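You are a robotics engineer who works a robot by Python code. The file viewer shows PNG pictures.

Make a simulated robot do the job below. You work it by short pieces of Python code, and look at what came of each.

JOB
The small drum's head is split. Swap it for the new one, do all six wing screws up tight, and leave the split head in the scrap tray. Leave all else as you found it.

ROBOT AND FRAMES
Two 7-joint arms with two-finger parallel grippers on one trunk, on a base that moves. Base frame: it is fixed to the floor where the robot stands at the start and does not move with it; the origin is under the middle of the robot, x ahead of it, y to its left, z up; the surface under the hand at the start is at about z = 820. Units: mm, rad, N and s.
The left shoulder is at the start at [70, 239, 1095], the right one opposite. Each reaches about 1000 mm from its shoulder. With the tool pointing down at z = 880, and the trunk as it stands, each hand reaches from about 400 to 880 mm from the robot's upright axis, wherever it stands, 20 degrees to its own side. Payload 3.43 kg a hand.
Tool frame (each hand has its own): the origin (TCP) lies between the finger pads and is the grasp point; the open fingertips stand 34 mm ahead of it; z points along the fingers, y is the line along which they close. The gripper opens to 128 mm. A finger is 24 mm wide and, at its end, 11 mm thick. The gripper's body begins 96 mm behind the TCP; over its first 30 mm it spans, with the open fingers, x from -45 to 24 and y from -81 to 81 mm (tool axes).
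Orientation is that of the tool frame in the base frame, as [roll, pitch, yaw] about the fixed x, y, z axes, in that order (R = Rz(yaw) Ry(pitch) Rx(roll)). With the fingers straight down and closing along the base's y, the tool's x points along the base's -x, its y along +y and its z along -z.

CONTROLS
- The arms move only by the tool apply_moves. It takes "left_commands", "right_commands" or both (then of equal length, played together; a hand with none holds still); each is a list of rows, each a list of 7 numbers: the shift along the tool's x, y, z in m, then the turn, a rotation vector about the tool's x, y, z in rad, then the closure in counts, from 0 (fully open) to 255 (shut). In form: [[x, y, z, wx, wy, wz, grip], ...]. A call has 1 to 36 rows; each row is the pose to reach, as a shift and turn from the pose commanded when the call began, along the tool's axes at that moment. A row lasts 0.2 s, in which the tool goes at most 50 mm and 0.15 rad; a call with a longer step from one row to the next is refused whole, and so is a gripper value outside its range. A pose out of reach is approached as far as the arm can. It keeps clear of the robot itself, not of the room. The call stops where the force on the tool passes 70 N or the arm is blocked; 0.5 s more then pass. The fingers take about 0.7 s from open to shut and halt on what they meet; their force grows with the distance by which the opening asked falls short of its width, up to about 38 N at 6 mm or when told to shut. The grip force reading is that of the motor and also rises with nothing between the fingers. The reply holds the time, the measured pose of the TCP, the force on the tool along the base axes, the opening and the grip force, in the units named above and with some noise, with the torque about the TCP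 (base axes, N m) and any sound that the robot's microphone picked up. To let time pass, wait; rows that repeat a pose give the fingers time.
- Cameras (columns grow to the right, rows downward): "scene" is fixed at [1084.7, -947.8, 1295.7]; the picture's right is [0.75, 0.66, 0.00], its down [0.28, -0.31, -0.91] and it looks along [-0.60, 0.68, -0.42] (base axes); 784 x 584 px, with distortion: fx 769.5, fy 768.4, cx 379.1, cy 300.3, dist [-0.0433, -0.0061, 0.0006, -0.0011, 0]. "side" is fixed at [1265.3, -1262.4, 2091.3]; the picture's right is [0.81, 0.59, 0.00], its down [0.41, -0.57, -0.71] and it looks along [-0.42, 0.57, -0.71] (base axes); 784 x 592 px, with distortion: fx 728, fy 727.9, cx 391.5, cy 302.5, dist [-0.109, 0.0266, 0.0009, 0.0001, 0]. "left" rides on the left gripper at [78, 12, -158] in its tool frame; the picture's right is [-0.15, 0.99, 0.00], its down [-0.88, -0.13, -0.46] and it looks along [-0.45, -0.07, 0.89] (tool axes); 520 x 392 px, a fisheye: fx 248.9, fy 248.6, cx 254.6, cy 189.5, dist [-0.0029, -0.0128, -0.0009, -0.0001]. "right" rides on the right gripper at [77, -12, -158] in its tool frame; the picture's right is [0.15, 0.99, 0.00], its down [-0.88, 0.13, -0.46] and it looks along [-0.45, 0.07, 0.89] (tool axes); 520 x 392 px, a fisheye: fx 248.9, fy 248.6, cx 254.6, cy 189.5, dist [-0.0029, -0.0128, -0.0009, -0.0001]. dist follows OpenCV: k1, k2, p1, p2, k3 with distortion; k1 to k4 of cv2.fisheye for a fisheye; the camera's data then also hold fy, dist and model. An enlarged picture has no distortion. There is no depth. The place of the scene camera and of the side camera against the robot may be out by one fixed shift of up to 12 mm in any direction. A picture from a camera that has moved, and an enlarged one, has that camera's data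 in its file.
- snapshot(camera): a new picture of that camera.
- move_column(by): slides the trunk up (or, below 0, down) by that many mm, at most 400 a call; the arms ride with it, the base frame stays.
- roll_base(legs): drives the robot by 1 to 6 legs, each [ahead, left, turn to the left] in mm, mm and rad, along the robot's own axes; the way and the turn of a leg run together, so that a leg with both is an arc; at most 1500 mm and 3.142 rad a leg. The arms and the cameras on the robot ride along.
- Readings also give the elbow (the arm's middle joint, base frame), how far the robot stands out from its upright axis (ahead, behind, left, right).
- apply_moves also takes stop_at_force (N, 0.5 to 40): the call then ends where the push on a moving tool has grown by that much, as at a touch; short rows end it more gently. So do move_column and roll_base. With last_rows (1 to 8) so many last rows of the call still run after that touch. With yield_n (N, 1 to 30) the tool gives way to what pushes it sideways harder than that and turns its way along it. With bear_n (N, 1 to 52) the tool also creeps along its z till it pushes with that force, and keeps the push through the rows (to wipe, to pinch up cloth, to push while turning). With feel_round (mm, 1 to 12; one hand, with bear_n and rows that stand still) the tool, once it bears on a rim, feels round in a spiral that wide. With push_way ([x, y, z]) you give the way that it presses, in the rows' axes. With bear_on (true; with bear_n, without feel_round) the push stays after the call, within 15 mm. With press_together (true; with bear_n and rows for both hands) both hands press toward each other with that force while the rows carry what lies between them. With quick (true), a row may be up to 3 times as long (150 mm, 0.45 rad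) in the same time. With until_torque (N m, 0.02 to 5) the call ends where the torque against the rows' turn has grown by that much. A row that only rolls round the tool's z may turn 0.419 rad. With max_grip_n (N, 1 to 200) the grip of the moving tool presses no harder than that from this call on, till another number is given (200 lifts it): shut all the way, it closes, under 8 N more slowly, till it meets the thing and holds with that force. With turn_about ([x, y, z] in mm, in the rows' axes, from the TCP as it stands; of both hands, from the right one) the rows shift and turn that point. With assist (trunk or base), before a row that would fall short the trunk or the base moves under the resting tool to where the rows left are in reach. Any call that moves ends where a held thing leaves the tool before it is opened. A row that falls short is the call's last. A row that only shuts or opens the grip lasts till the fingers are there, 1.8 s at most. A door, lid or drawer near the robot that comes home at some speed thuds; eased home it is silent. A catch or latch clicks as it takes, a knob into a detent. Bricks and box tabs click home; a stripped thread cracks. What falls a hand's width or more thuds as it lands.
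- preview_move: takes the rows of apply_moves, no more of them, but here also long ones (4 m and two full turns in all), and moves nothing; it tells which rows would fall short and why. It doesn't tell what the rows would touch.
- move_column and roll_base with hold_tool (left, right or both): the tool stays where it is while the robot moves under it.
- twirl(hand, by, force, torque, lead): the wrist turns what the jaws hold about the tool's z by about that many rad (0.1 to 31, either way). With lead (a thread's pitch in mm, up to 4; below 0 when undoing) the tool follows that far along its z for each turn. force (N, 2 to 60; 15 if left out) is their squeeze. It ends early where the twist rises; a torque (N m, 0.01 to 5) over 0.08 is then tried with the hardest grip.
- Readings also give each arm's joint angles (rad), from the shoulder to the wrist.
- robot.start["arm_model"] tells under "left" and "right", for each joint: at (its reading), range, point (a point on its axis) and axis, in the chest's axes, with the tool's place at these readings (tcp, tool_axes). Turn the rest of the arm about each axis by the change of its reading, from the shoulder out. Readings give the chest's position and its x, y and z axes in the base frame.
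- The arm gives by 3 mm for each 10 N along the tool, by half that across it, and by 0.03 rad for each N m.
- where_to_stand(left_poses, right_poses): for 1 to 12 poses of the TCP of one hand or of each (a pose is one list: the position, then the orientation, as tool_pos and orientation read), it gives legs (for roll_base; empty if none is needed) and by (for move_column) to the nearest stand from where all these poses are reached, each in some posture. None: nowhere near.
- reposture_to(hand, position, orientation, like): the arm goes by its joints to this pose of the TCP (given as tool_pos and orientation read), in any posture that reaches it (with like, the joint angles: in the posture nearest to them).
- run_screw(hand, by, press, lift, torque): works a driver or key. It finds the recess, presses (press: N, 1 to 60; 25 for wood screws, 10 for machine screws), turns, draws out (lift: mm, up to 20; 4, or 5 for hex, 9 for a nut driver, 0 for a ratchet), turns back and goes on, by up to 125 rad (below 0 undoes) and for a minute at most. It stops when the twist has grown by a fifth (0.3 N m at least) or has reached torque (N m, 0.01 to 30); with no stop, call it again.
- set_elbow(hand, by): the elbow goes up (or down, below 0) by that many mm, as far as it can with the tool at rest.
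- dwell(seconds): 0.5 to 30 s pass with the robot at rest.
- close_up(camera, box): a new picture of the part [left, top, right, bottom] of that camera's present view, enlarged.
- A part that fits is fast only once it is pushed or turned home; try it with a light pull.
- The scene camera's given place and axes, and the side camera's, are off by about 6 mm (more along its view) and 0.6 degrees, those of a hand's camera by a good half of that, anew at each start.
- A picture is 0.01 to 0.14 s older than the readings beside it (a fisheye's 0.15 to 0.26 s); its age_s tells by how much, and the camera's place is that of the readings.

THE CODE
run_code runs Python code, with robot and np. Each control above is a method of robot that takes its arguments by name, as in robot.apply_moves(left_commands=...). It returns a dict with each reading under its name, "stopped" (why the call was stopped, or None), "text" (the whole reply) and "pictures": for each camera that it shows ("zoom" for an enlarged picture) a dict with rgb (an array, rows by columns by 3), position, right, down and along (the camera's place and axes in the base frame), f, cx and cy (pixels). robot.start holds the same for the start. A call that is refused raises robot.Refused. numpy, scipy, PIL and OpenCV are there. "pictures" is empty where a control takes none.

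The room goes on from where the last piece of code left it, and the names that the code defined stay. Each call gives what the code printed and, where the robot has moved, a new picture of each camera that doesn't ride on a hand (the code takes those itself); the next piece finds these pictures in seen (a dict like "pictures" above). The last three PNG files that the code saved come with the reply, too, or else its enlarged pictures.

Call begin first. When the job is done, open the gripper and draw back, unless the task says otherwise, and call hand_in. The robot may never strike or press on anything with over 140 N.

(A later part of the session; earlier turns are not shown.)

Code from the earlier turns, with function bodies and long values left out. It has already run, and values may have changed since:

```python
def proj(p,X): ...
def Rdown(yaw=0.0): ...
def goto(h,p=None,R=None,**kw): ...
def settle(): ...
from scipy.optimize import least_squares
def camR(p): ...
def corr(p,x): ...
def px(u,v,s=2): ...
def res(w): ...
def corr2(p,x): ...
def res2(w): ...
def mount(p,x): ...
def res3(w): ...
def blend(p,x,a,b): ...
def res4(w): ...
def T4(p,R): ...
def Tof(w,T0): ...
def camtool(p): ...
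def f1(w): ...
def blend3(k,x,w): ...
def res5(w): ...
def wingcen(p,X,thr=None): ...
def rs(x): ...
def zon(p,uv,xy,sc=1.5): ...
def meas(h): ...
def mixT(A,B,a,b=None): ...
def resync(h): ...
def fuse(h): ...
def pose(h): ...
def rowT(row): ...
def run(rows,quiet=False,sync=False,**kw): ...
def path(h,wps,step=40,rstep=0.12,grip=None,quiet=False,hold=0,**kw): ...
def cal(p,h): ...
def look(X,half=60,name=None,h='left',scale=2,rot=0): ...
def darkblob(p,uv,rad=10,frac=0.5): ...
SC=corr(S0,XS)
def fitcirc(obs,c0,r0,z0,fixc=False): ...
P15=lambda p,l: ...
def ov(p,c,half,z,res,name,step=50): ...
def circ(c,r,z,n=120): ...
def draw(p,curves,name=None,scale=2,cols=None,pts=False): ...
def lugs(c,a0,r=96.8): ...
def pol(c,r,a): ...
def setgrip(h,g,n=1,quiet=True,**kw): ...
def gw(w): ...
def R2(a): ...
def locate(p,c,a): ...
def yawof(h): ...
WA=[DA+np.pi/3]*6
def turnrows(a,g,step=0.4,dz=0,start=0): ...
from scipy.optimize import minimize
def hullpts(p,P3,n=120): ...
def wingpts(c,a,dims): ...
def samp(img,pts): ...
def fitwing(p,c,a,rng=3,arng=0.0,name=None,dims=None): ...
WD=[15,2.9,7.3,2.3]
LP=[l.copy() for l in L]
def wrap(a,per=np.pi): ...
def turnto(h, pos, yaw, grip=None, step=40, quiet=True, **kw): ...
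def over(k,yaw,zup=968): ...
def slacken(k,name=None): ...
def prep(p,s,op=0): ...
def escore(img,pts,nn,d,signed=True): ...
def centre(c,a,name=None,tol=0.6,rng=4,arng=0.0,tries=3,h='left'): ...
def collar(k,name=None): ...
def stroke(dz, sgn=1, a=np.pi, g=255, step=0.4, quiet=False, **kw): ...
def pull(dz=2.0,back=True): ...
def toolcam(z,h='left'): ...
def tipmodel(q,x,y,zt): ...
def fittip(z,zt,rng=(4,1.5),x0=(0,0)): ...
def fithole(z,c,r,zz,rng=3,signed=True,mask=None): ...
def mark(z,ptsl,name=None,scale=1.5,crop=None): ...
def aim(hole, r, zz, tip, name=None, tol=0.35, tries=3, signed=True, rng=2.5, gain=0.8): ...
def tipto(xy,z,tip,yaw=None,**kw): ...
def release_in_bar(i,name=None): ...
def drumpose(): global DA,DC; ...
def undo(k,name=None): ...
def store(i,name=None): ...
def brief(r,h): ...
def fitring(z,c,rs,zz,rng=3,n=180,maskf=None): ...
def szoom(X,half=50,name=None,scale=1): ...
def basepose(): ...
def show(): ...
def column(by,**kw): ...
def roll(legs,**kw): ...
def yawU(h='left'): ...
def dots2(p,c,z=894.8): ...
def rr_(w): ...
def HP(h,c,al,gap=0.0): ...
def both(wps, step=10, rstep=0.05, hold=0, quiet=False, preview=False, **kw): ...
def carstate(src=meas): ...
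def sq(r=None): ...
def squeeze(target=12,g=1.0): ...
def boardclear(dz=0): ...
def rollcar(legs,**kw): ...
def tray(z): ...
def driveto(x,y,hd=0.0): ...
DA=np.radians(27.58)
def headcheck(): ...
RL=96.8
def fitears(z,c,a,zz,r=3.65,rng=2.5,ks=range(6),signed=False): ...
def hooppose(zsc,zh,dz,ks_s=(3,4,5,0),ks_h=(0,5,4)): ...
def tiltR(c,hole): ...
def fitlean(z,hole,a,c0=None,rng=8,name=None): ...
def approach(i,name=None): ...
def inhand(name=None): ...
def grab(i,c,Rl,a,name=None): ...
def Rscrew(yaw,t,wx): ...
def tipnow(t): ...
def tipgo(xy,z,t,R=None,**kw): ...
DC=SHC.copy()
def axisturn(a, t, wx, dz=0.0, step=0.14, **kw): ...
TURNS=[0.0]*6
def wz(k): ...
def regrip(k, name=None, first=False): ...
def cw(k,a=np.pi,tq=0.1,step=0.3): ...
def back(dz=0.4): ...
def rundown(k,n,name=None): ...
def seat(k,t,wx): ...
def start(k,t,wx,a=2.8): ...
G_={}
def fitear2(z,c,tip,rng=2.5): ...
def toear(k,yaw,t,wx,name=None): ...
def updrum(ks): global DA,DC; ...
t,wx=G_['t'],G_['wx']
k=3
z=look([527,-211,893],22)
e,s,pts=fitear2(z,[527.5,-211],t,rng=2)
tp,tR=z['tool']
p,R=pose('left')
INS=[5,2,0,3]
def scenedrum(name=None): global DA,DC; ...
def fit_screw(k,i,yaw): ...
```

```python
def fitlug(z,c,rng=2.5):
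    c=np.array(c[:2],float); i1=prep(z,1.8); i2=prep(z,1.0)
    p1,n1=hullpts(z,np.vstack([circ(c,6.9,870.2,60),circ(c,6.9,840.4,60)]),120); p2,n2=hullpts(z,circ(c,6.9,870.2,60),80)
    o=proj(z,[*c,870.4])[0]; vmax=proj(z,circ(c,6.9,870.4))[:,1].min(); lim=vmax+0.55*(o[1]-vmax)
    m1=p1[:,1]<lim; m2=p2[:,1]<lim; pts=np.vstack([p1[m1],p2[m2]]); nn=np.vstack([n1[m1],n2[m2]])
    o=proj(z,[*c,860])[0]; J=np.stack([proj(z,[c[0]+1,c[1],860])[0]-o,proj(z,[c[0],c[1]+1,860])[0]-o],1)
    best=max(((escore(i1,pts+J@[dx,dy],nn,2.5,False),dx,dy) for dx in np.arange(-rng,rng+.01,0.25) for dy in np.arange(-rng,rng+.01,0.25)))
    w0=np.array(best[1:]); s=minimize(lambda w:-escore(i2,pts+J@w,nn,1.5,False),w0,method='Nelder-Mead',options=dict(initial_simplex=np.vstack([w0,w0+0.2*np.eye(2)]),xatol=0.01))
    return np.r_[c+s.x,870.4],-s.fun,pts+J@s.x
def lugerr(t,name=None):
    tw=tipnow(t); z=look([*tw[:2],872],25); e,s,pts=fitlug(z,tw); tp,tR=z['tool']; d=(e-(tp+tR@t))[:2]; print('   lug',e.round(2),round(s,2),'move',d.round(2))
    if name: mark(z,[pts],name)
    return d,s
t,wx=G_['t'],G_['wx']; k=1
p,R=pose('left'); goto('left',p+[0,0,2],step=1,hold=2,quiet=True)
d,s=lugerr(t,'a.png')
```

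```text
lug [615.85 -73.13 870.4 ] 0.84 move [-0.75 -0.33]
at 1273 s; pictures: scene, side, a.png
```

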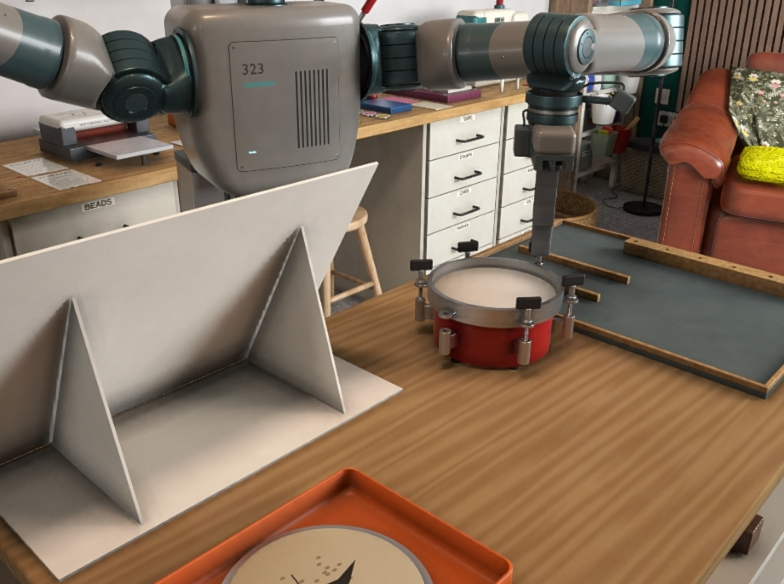

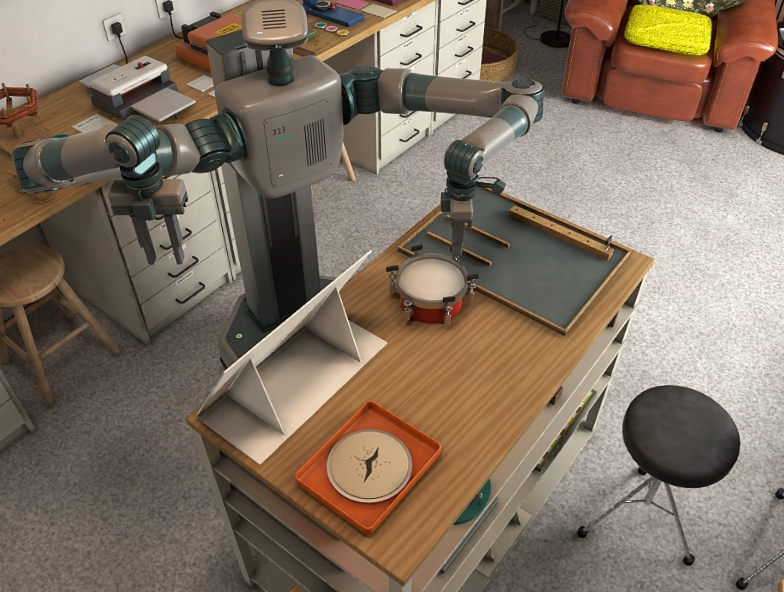

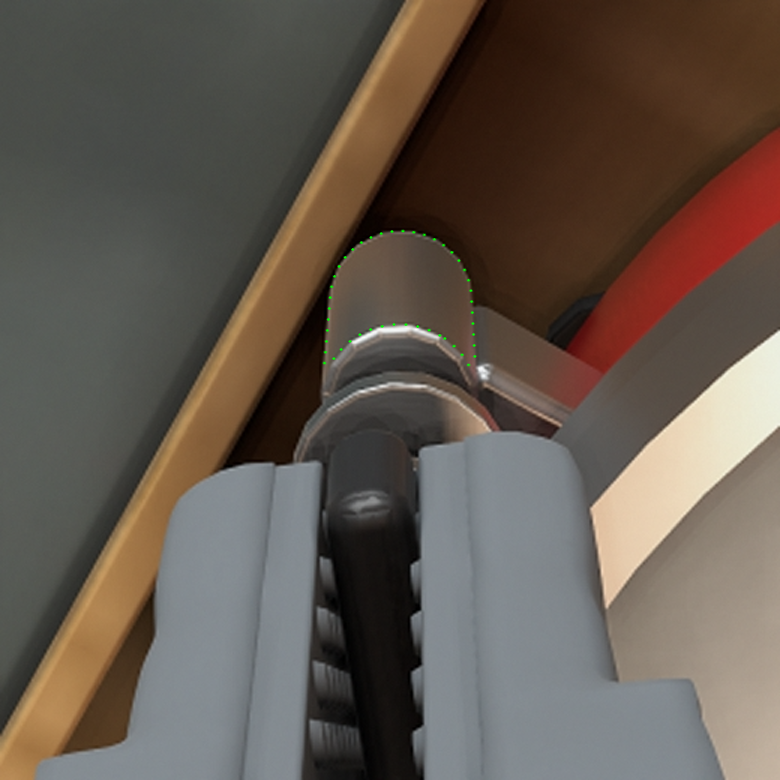

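```python
def seat(k,t,wx):
    if tipnow(t)[2]>876:
        p,R=pose('left'); r=goto('left',p+[0,0,873.5-tipnow(t)[2]],step=1.5,stop_at_force=3,quiet=True,hold=1)
        print('   through ear: tip',tipnow(t).round(2),r['left_contact_force'])
        if tipnow(t)[2]>876: return False
    for j in range(4):
        for it in range(2):
            d,s=lugerr(t)
            if s<0.45 or np.linalg.norm(d)<0.4: break
            p,R=pose('left'); goto('left',p+0.75*np.r_[d,0],step=0.4,hold=1,quiet=True)
        p,R=pose('left'); r=goto('left',p+[0,0,863-tipnow(t)[2]],step=0.7,stop_at_force=2.5,quiet=True)
        r=settle(); zt=(meas('left')@np.r_[t,1])[2]; print('   tip z',round(zt,2),r['left_mean force'])
        if zt<868: return True
        p,R=pose('left'); goto('left',p+[0,0,873-zt],step=1,hold=1,quiet=True)
    return False
t=t+[0.6,0,0]; wx=wx+0.4
assert seat(k,t,wx),'not in the lug'
print('   caught',start(k,t,wx))
rundown(k,6,'a.png'); INS.append(k)
```

```text
lug [615.84 -73.14 870.4 ] 0.84 move [-1.26 -0.69]
   lug [615.18 -74.01 870.4 ] 0.84 move [-1.58 -0.21]
l t 1278.2 pos [615.2, -72.2, 947.5] ori [-3.137, 0.0, 0.609] F [0.7, 1.2, -0.4] T [0.01, 0.06, -0.02] w 5.1 gf 37.7 j7 2.194 elb [587.9, 267.6, 1165.3] STOP:stopped in row 12 (left hand): the force on the tool changed by as much as was asked; the 
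   tip z 866.45 [0.45, 1.88, -0.25]
   start 0.445633929394277 [-2.44, 3.47, 2.92] [0.13, 0.09, 0.02]
   pull [-0.08, 2.54, -2.35] 2.1
   caught True
   wing [616.02 -72.54 921.94] 4.096 score 0.64 e [ 1.4   0.51 25.21] da 0.006
   wing [615.68 -72.55 921.94] 4.088 score 0.65 e [-0.01 -0.15 25.18] da -0.007
    turn 3.14 total 0.95 Tz 0.06 F [-1.46, -1.71, -0.26] j7 -0.592
    turn 3.14 total 1.45 Tz 0.02 F [0.3, 0.93, -0.22] j7 -0.588
    turn 3.14 total 1.95 Tz 0.03 F [0.41, 1.23, 0.05] j7 -0.592
    turn 3.14 total 2.45 Tz -0.03 F [0.64, 2.24, 0.08] j7 -0.588
    turn 3.14 total 2.95 Tz 0.03 F [1.48, 2.56, -0.17] j7 -0.588
    turn 3.14 total 3.45 Tz 0.05 F [0.13, 1.57, 0.28] j7 -0.586
at 1328 s; pictures: scene, side, a.png
```

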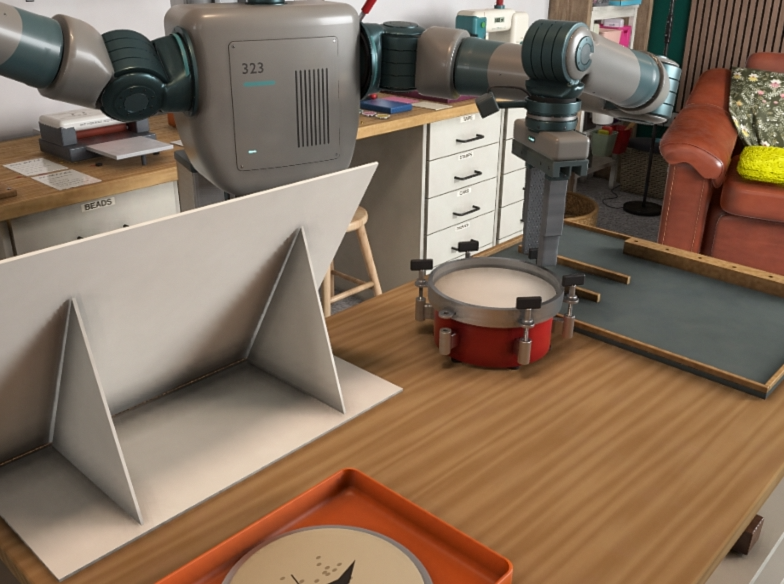

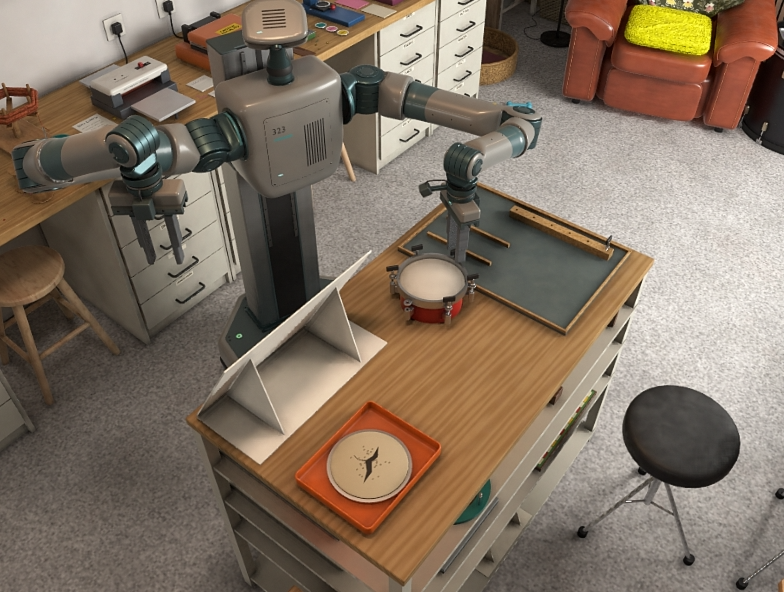

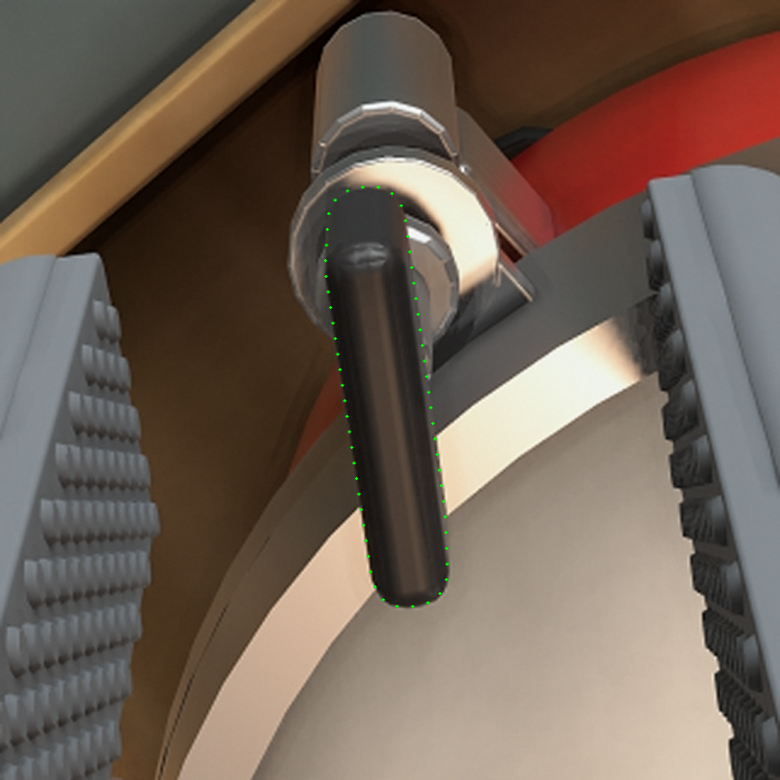

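```python
k=4
c,Rl,a=approach(5); t,wx,s=grab(5,c,Rl,a); assert s>0.45 and abs(t[0]-wx)<4
t=t+[0.6,0,0]; wx=wx+0.2
scenedrum('a.png')
e=toear(k,3.0,t,wx,'b.png')
assert seat(k,t,wx),'not in the lug'
print('   caught',start(k,t,wx,a=2.0))
rundown(k,6); INS.append(k); szoom([*LP[k],897],40,'c.png')
```

```text
lean [-0.63 -0.93] a 1.529 score 0.64 tilt deg [ 1.2 -0.8  0. ]
   e [ 0.82  0.   24.9 ] 0.67
   e [-0.4   0.51 24.74] 0.61
l t 1338.9 pos [893.4, 235.3, 908.5] ori [-3.128, 0.021, -1.611] F [-0.11, 0.2, -0.02] T [0.0, 0.03, -0.03] w 5.3 gf 38.4 j7 -1.213 elb [562.9, 332.1, 1121.8] 
   upright F [-0.3, 0.8, 0.8]
   in hand: tip [-0.19  0.63 81.05] 0.8 wing x -0.9 0.68 tilt deg 0.73
   drum [ 611.18 -168.93] 26.62 [5, 2, 0, 3, 1] 0.62
   ear [ 604.79 -264.13  893.3 ] 0.66 pred [ 605.48 -265.56]
   aim [ 605.83 -263.94  893.3 ] 0.62 [ 1.05 -0.14]
   aim [ 605.19 -264.3   893.3 ] 0.61 [ 0.16 -0.71]
   aim [ 604.82 -264.16  893.3 ] 0.59 [-0.51 -0.04]
   through ear: tip [ 605.27 -264.18  873.55] [-0.1, -0.4, -0.1]
   lug [ 604.45 -264.13  870.4 ] 0.51 move [-0.79 -0.18]
   lug [ 603.82 -263.77  870.4 ] 0.5 move [-1.   0.4]
l t 1361.1 pos [604.9, -262.7, 947.1] ori [3.137, 0.018, -0.145] F [-0.3, -2.7, -1.3] T [-0.06, -0.01, 0.0] w 5.3 gf 38.4 j7 1.477 elb [591.0, 79.7, 1171.0] STOP:stopped in row 13 (left hand): the force on the tool changed by as much as was asked; the 
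   tip z 865.96 [-0.53, -2.3, -1.75]
   start 0.318019043312739 [1.76, -0.95, -0.07] [-0.04, -0.05, 0.06]
   pull [0.05, 1.32, -4.55] 0.3
   caught True
   wing [ 605.21 -264.43  922.05] 4.145 score 0.7 e [ 0.08  0.87 25.4 ] da 0.004
   wing [ 604.99 -264.83  922.05] 4.144 score 0.7 e [-0.39  0.4  25.39] da 0.002
    turn 3.14 total 0.82 Tz 0.03 F [0.25, -2.01, 0.22] j7 -0.494
    turn 3.14 total 1.32 Tz 0.07 F [-1.33, -1.72, 0.19] j7 -0.494
    turn 3.14 total 1.82 Tz 0.01 F [-0.57, 1.79, -0.05] j7 -0.494
    turn 3.14 total 2.32 Tz 0.01 F [-0.92, -3.92, 0.1] j7 -0.501
    turn 3.14 total 2.82 Tz 0.05 F [-1.01, -2.81, 0.48] j7 -0.496
    turn 3.14 total 3.32 Tz 0.05 F [-0.45, -3.23, -0.4] j7 -0.499
at 1410 s; pictures: scene, side, a.png, b.png, c.png
```

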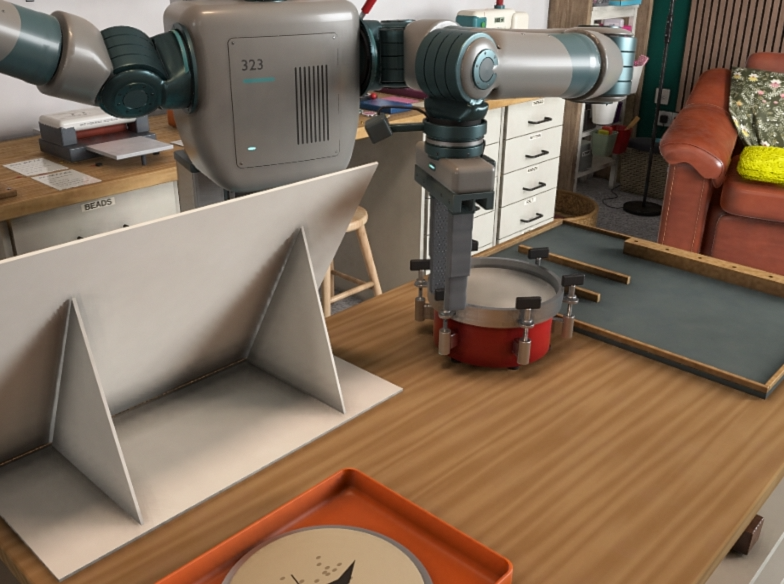

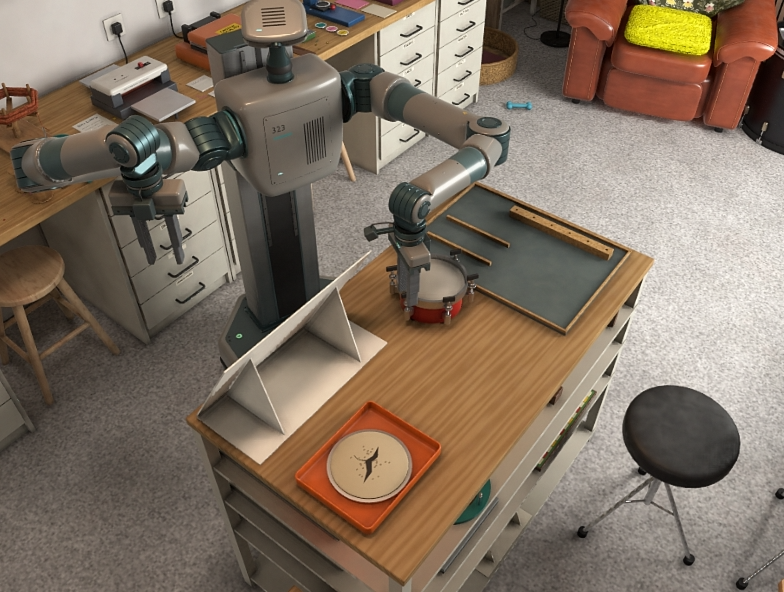

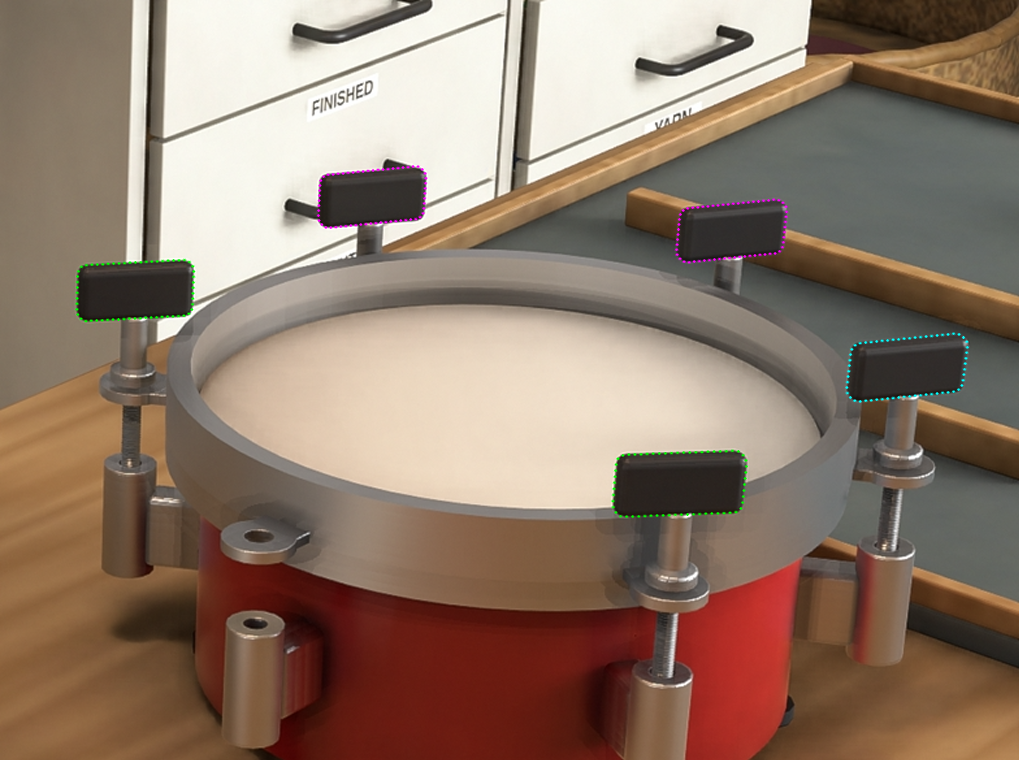

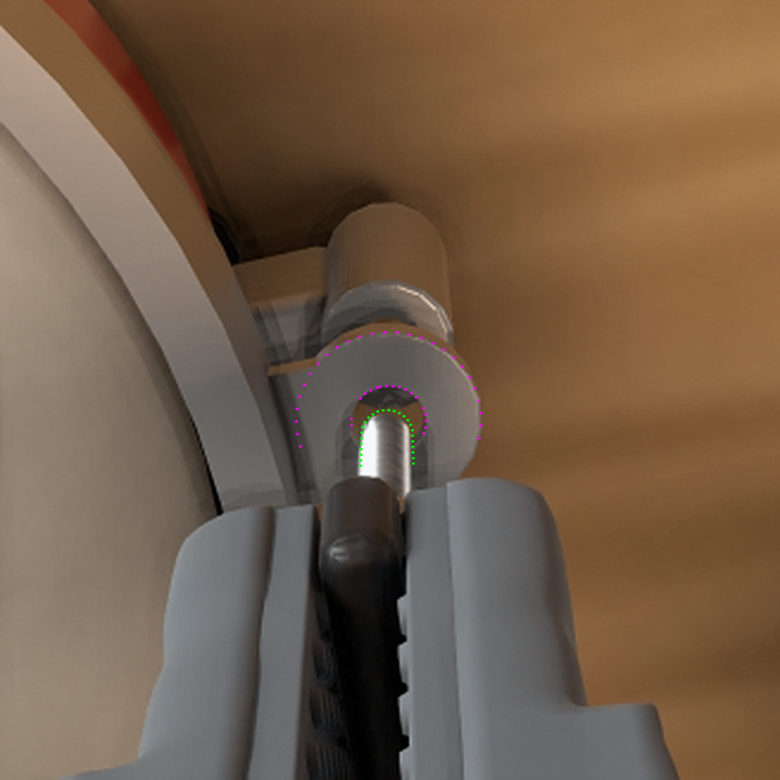

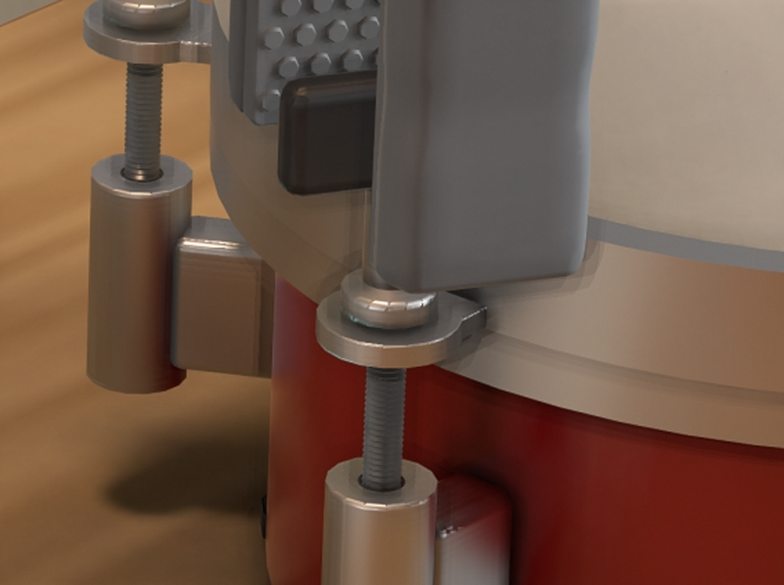

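```python
def goscrew(k,ymax=4.2):
    p,R=pose('left')
    if p[2]<975: goto('left',[p[0],p[1],985],step=15,quiet=True)
    a=WA[k]+np.pi*np.floor((ymax-WA[k])/np.pi)
    turnto('left',[*LP[k],985],a,grip=gw(40))
    r=goto('left',[*LP[k],wz(k)+25.7],Rdown(a),step=6,stop_at_force=6,quiet=True,hold=1); assert not r['stopped']
    c,a,e=centre([*LP[k],wz(k)],a,rng=5); LP[k]=c[:2]; WA[k]=a
def snug(k):
    goscrew(k)
    for i in range(4):
        if i: back(0.3)
        r=cw(k,tq=0.09,step=0.1)
        if r['stopped']: break
    r=settle(); print('   snug',k,'turns',round(TURNS[k],2),'T',r['left_torque'],'F',r['left_mean force'])
    setgrip('left',gw(40),1)
p,R=pose('left'); goto('left',[p[0],p[1],1060],step=15,quiet=True); scenedrum()
snug(5); szoom([*LP[5],897],40,'a.png'); snug(2)
```

```text
drum [ 610.94 -169.32] 26.72 [5, 2, 0, 3, 1, 4] 0.56
   wing [ 690.4  -221.58  919.54] 3.938 score 0.74 e [-0.71 -1.72 26.06] da 0.006
   wing [ 689.85 -222.23  919.54] 3.941 score 0.75 e [-0.82  0.11 26.63] da 0.007
   wing [ 690.18 -221.78  919.54] 3.931 score 0.76 e [-0.03 -0.54 26.3 ] da -0.009
l t 1428.9 pos [690.6, -223.1, 944.7] ori [-3.138, 0.004, -2.33] F [2.85, -2.17, 0.19] T [-0.03, -0.03, -0.05] w 5.3 gf 38.1 j7 -0.932 elb [594.8, 105.4, 1176.1] STOP:stopped in row 34 (left hand): the torque grew by the amount asked; the commanded pose is 
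    turn 3.13 total 3.94 Tz -0.05 F [2.85, -2.17, 0.19] j7 -0.932
   snug 5 turns 3.94 T [-0.05, -0.05, 0.05] F [2.16, -1.36, -0.1]
   wing [ 531.36 -116.36  919.54] 4.069 score 0.8 e [ 0.35  1.5  25.13] da -0.025
   wing [ 531.62 -115.4   919.54] 4.067 score 0.78 e [ 0.91  0.36 25.6 ] da -0.004
   wing [ 532.07 -115.03  919.54] 4.071 score 0.78 e [ 0.64  0.29 25.5 ] da 0.003
l t 1448.5 pos [530.7, -114.6, 944.6] ori [3.14, 0.006, -2.199] F [-0.63, 0.71, 0.35] T [0.0, 0.01, -0.12] w 5.1 gf 38.7 j7 -0.342 elb [592.1, 217.6, 1194.6] STOP:stopped in row 34 (left hand): the torque grew by the amount asked; the commanded pose is 
    turn 3.13 total 3.94 Tz -0.12 F [-0.63, 0.71, 0.35] j7 -0.342
   snug 2 turns 3.94 T [-0.02, 0.05, -0.13] F [-0.49, 1.14, 0.19]
at 1450 s; pictures: scene, side, a.png
```

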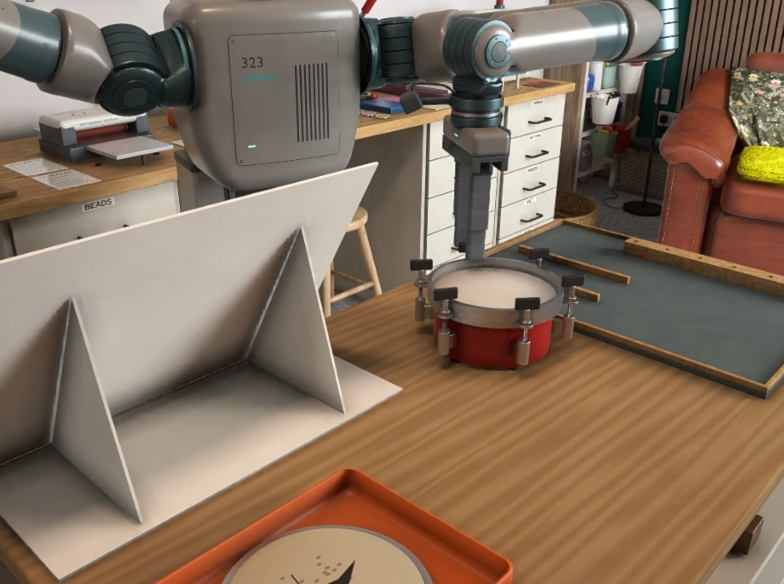

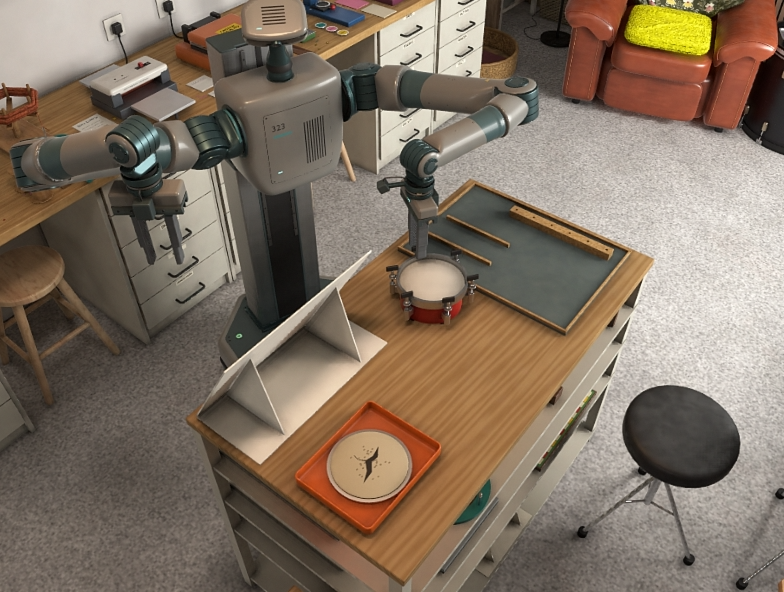

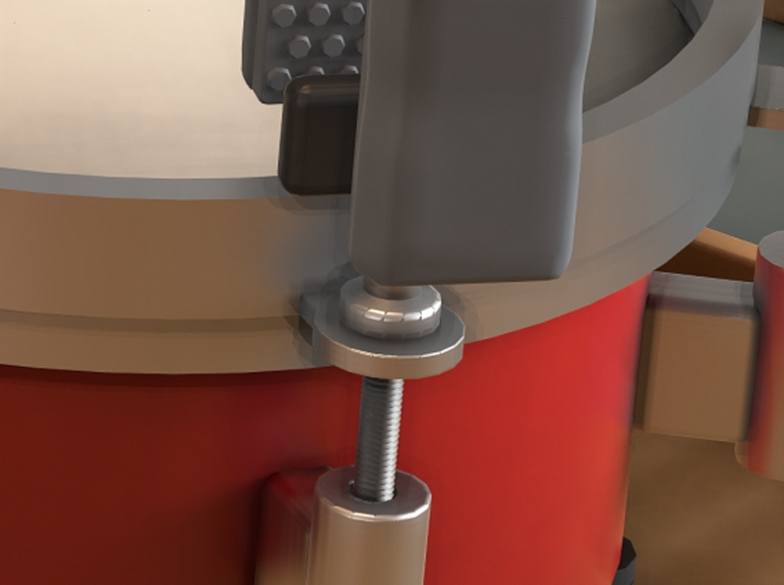

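```python
for k in (0,3,1,4):
    p,R=pose('left'); goto('left',[p[0],p[1],1060],step=20,quiet=True); scenedrum()
    snug(k)
p,R=pose('left'); goto('left',[p[0],p[1],1060],step=20,quiet=True); scenedrum('a.png')
```

```text
drum [ 611.57 -170.14] 26.03 [5, 2, 0, 3, 1, 4] 0.52
   wing [ 697.95 -127.06  919.54] 4.07 score 0.7 e [ 0.29 -1.51 25.65] da 0.002
   wing [ 697.14 -127.37  919.54] 4.072 score 0.71 e [-0.71 -1.3  26.14] da 0.002
   wing [ 696.64 -127.66  919.54] 4.069 score 0.71 e [ 0.26  0.05 25.51] da -0.007
l t 1469.0 pos [697.3, -125.5, 944.4] ori [3.141, 0.002, -2.199] F [3.67, 1.15, -0.31] T [0.02, -0.05, 0.01] w 5.1 gf 38.1 j7 -0.831 elb [594.7, 197.5, 1201.2] STOP:stopped in row 34 (left hand): the torque grew by the amount asked; the commanded pose is 
    turn 3.13 total 3.94 Tz 0.01 F [3.67, 1.15, -0.31] j7 -0.831
   snug 0 turns 3.94 T [-0.03, -0.05, -0.08] F [2.51, 0.09, 0.13]
   drum [ 611.56 -169.9 ] 26.12 [5, 2, 0, 3, 1, 4] 0.52
   wing [ 525.11 -210.81  919.54] 3.987 score 0.73 e [ 2.06 -0.86 26.09] da 0.01
   wing [ 524.94 -209.66  919.54] 3.99 score 0.75 e [ 0.73 -1.36 25.46] da 0.009
   wing [ 524.04 -210.28  919.54] 3.989 score 0.75 e [-0.83 -0.74 25.28] da 0.001
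    turn 3.14 total 3.95 Tz 0.13 F [-2.84, -1.17, -0.12] j7 -0.429
l t 1493.1 pos [524.1, -212.0, 945.0] ori [-3.139, 0.002, 0.792] F [0.2, -1.1, -0.2] T [-0.03, -0.02, -0.17] w 5.4 gf 38.3 j7 2.567 elb [553.9, 102.0, 1315.9] STOP:stopped in row 3 (left hand): the torque grew by the amount asked; the commanded pose is n
    turn 0.06 total 3.95 Tz -0.17 F [0.2, -1.1, -0.2] j7 2.567
   snug 3 turns 3.95 T [-0.07, -0.02, -0.16] F [0.24, -1.58, 0.01]
   drum [ 612.29 -169.62] 26.15 [5, 2, 0, 3, 1, 4] 0.51
   wing [619.06 -72.88 919.54] 4.09 score 0.67 e [-0.23 -0.14 25.81] da -0.005
l t 1507.9 pos [619.5, -72.6, 945.3] ori [3.14, -0.002, -2.183] F [-0.53, -3.28, -0.31] T [-0.08, -0.02, 0.1] w 5.6 gf 38.0 j7 -0.635 elb [579.2, 265.5, 1231.1] STOP:stopped in row 34 (left hand): the torque grew by the amount asked; the commanded pose is 
    turn 3.13 total 3.94 Tz 0.1 F [-0.53, -3.28, -0.31] j7 -0.635
   snug 1 turns 3.94 T [-0.11, 0.02, 0.08] F [-0.45, -3.69, -0.05]
   drum [ 612.09 -168.35] 25.63 [5, 2, 0, 3, 1, 4] 0.55
   wing [ 604.62 -262.69  919.65] 4.12 score 0.7 e [ 1.35 -0.32 25.78] da -0.007
   wing [ 603.73 -263.58  919.65] 4.113 score 0.7 e [-0.52  0.1  25.42] da -0.007
    turn 3.14 total 3.82 Tz 0.04 F [-0.62, -3.22, 0.35] j7 -0.564
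l t 1533.2 pos [605.5, -265.3, 944.3] ori [-3.14, 0.002, 0.168] F [-1.2, -0.1, -0.1] T [0.04, 0.0, -0.14] w 5.4 gf 38.2 j7 1.674 elb [552.0, 55.4, 1298.7] STOP:stopped in row 10 (left hand): the torque grew by the amount asked; the commanded pose is 
    turn 0.81 total 3.95 Tz -0.14 F [-1.2, -0.1, -0.1] j7 1.674
   snug 4 turns 3.95 T [0.03, 0.02, -0.15] F [-1.64, -0.29, 0.13]
   drum [ 612.6  -168.88] 25.72 [5, 2, 0, 3, 1, 4] 0.55
at 1536 s; pictures: scene, side, a.png
```

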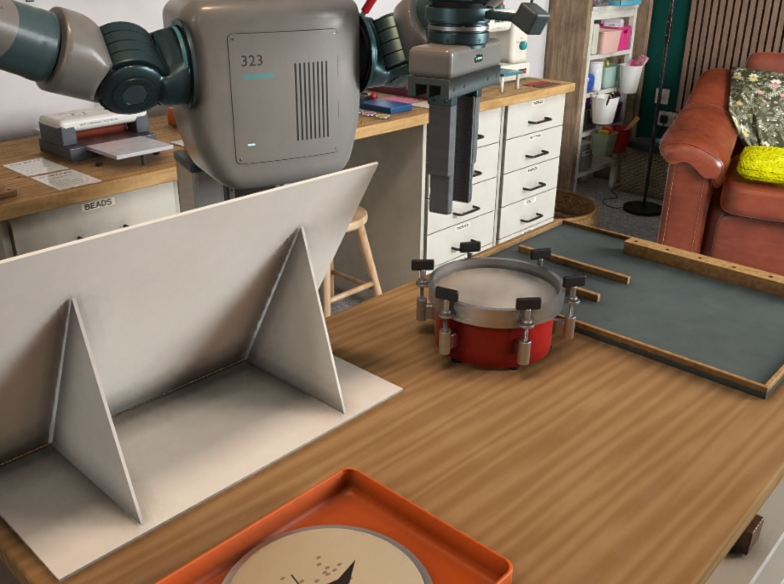

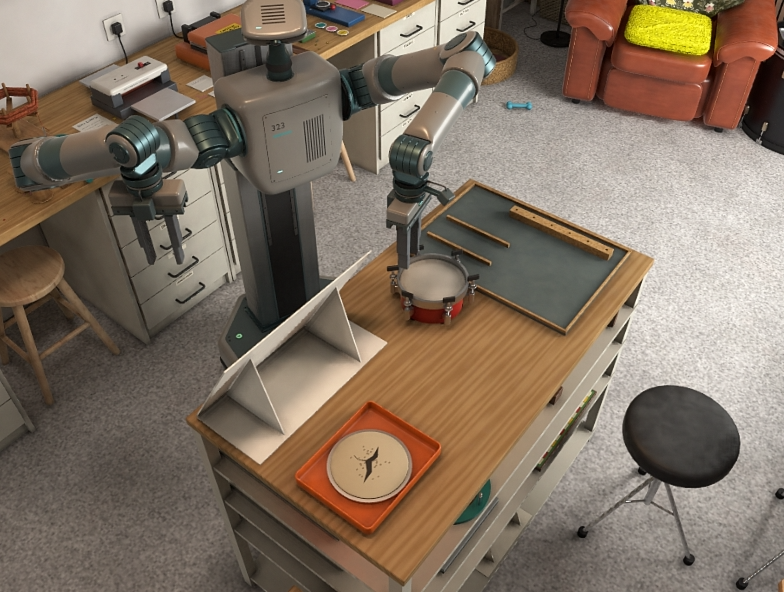

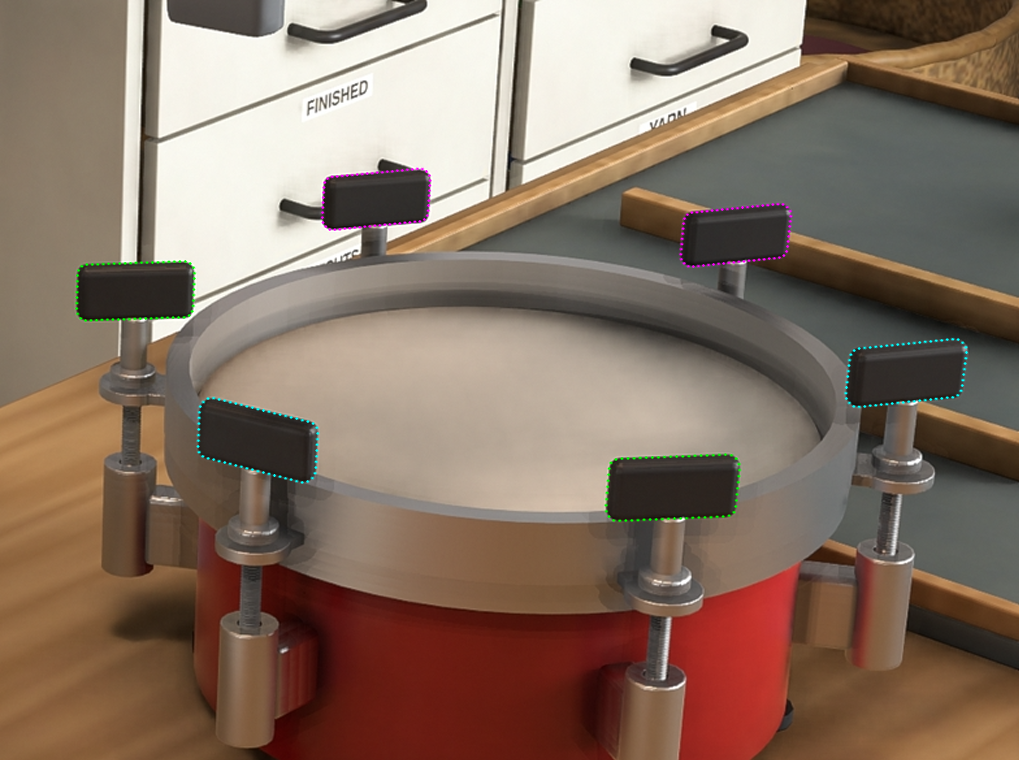

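```python
print(TURNS, WA, DC, DA)
print(pose('left'))
```

```text
[np.float64(3.943516995846284), np.float64(3.9437691646236823), np.float64(3.9430668558183357), np.float64(3.95463933698011), np.float64(3.9470335138943473), np.float64(3.9435303380567355)] [np.float64(0.9372188762346063), np.float64(0.9511078698059451), np.float64(0.9252519080287052), np.float64(3.9267260424515467), np.float64(3.3112447723078144), np.float64(0.7942519080287052)] [ 612.595 -168.884] 0.44895100833074353
(array([ 605.199, -265.138, 1060.632]), array([[ 0.985,  0.173, -0.003],
       [ 0.173, -0.985,  0.002],
       [-0.002, -0.003, -1.   ]]))
at 1536 s; pictures: none, as the robot has not moved
```

```python
scenedrum()
goscrew(5)
def tighten(k,tmax=0.36,amax=0.6,st=0.05):
    y0=yawU(); r=setgrip('left',255,1); assert 4<r['left_grip_width']<6.5,r['left_grip_width']
    r=setgrip('left',255,2); print('  start T',r['left_torque'],'F',r.get('left_mean force'))
    tot=0
    while tot<amax-1e-6:
        rows=turnrows(-st,255,0.1); r=run({'left':rows+[rows[-1]]*2},quiet=True); tot+=st
        o=r['left_orientation']
        print('   cmd',round(tot,3),'meas',round(wrap(y0-o[2]+np.pi),3),'T',r['left_torque'],'F',r.get('left_mean force'),'w',r['left_grip_width'],[ (kk,v) for kk,v in r.items() if 'sound' in kk or 'heard' in kk])
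        if r['left_torque'][2]>=tmax: break
    TURNS[k]+=(y0-yawU())/(2*np.pi); WA[k]=yawU()
    return r
r=tighten(5,tmax=0.33,amax=0.45)
print(r['text'])
```

```text
drum [ 612.6  -168.88] 25.72 [5, 2, 0, 3, 1, 4] 0.54
   wing [ 691.92 -223.11  919.15] 3.946 score 0.76 e [-0.83 -1.06 25.98] da 0.006
   wing [ 690.67 -223.27  919.15] 3.947 score 0.77 e [-1.06 -0.83 25.7 ] da 0.006
   wing [ 690.85 -223.56  919.15] 3.946 score 0.77 e [-1.03  0.71 26.12] da -0.004
  start T [-0.05, -0.05, -0.03] F [2.18, -1.34, 0.08]
   cmd 0.05 meas 0.039 T [-0.02, -0.07, 0.13] F [1.64, -1.54, 0.44] w 5.4 []
   cmd 0.1 meas 0.085 T [-0.01, 0.0, 0.17] F [2.73, -0.9, 2.04] w 5.4 []
   cmd 0.15 meas 0.138 T [-0.08, 0.01, 0.18] F [2.32, -0.57, 3.06] w 5.4 []
   cmd 0.2 meas 0.185 T [-0.05, -0.01, 0.16] F [2.81, 0.48, 3.1] w 5.4 []
   cmd 0.25 meas 0.233 T [-0.04, -0.03, 0.26] F [2.4, 1.29, 2.37] w 5.4 []
   cmd 0.3 meas 0.281 T [-0.06, -0.1, 0.29] F [2.27, -0.34, 1.57] w 5.4 []
   cmd 0.35 meas 0.333 T [-0.04, -0.06, 0.31] F [2.41, -1.01, 1.7] w 5.4 []
   cmd 0.4 meas 0.38 T [-0.02, -0.05, 0.31] F [2.88, -0.7, 2.55] w 5.4 []
   cmd 0.45 meas 0.431 T [0.07, -0.2, 0.41] F [1.66, -0.75, 2.84] w 5.5 []
clock: 1549.5
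left_tool_pos: [690.0, -222.8, 945.8]
left_orientation: [3.137, -0.002, 0.375]
left_contact_force: [1.1, -0.7, 2.8]
left_mean force: [1.66, -0.75, 2.84]
left_torque: [0.07, -0.2, 0.41]
left_grip_width: 5.5
left_gripper_force: 38.2
left_joint angles: [1.977, 0.213, -2.145, 1.356, -1.052, 1.218, 1.656]
left_elbow: [566.3, 84.3, 1280.3]
right_tool_pos: [307.1, -662.0, 1192.6]
right_orientation: [3.138, -0.001, 2.197]
right_contact_force: [-0.1, 0.8, -0.1]
right_mean force: [-0.06, 0.17, 0.37]
right_torque: [-0.01, -0.02, 0.02]
right_grip_width: 44.0
right_gripper_force: 0.0
right_joint angles: [2.541, 1.152, -2.018, 1.707, -1.133, 1.965, -1.986]
right_elbow: [-2.1, -692.6, 1287.2]
left joints allow a turn about the tool's z of: [4.712, -1.571]
trunk travel left (down, up): [-610.0, 330.0]
robot x, y, heading: [21.9, -44.5, -0.349]
stands out: [775.0, 299.0, 386.0, 700.0]
chest position: [27.3, -47.3, 1130.4]
chest axes: [[0.9403, -0.3403, -0.0038], [0.3403, 0.9403, 0.0018], [0.0029, -0.003, 1.0]]
at 1550 s; pictures: scene, side, 1257_zoom.png, 1260_zoom.png, 1263_zoom.png
```

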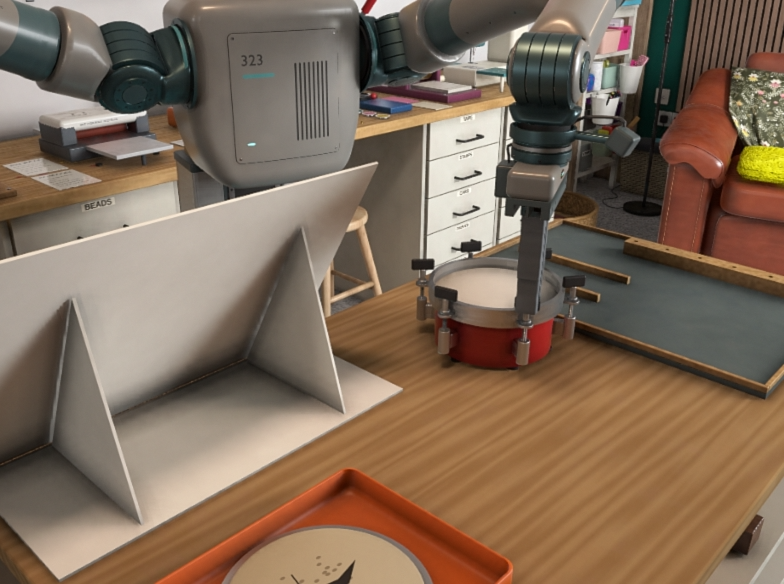

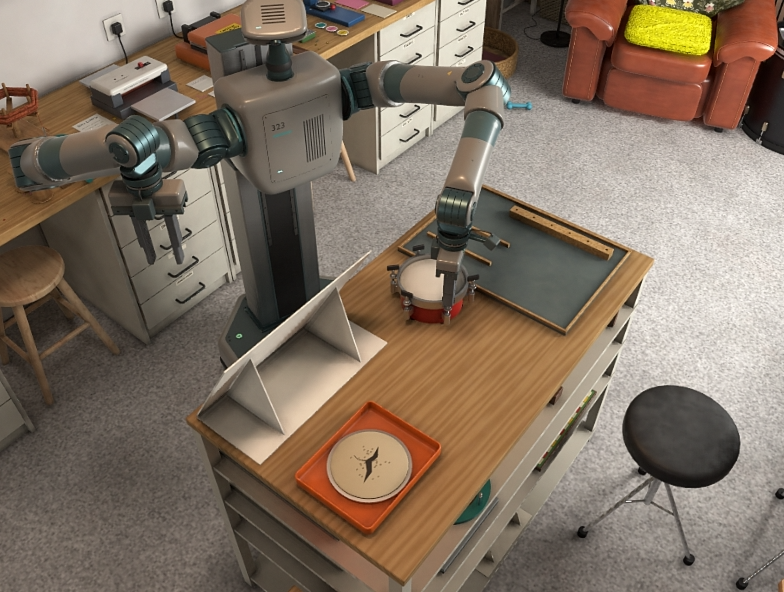

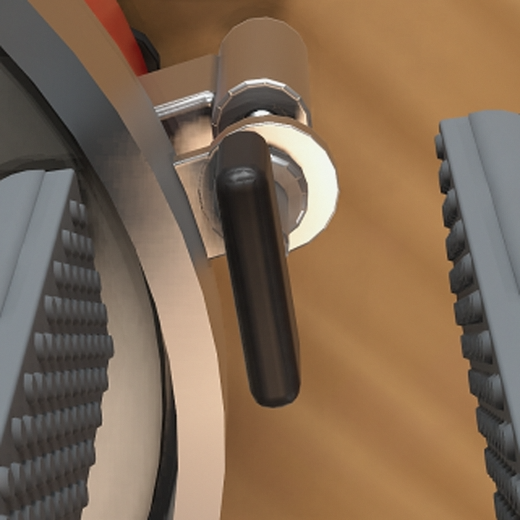

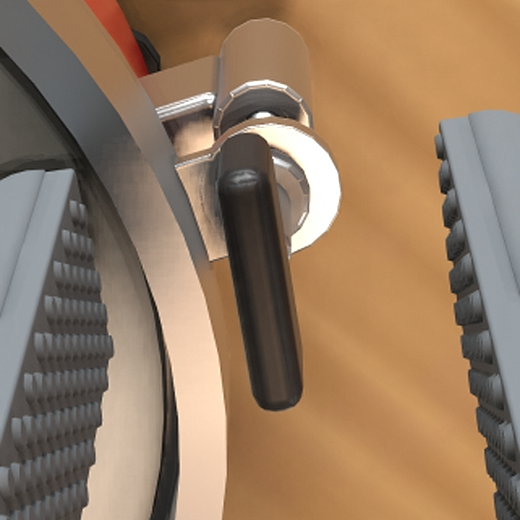

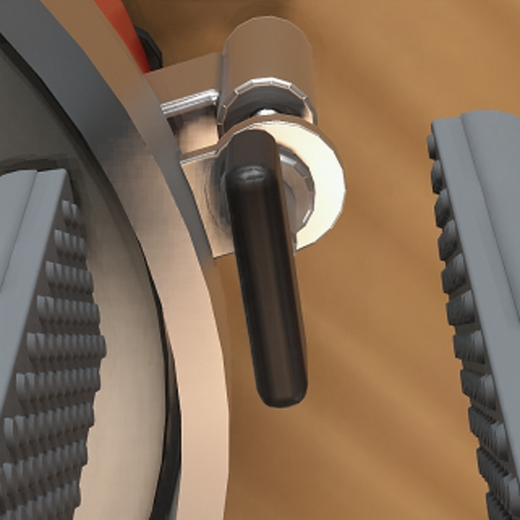

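```python
for i in range(2):
    r=setgrip('left',255,3); print(r['left_torque'],r['left_mean force'],r['left_orientation'])
z=szoom([*DC,880],110,'d_a',1.3)
y0=yawU()
rows=turnrows(-0.03,255,0.1); r=run({'left':rows+[rows[-1]]*2},quiet=True); print(r['left_torque'],r['left_mean force'],r['left_orientation'],r['left_grip_width'])
r=setgrip('left',255,3); print(r['left_torque'],r['left_mean force'],r['left_orientation'])
TURNS[5]+=(y0-yawU())/(2*np.pi); WA[5]=yawU()
z2=szoom([*DC,880],110,'d_b',1.3)
print(TURNS[5])
```

```text
[0.07, -0.18, 0.38] [1.08, -0.9, 2.67] [3.137, -0.001, 0.373]
[0.05, -0.07, 0.4] [1.19, -1.25, 2.77] [3.135, 0.002, 0.375]
Traceback (most recent call last):
  File "code89", line 3, in <module>
    z=szoom([*DC,880],110,'d_a',1.3)
  File "code47", line 5, in szoom
    if name: Image.fromarray(z['rgb']).resize((int(784*scale),int(z['rgb'].shape[0]*scale)),Image.LANCZOS).save(name)
             ~~~~~~~~~~~~~~~~~~~~~~~~~~~~~~~~~~~~~~~~~~~~~~~~~~~~~~~~~~~~~~~~~~~~~~~~~~~~~~~~~~~~~~~~~~~~~~~~~~^^^^^^
ValueError: unknown file extension:
at 1551 s; pictures: scene, side, 1278_zoom.png
```

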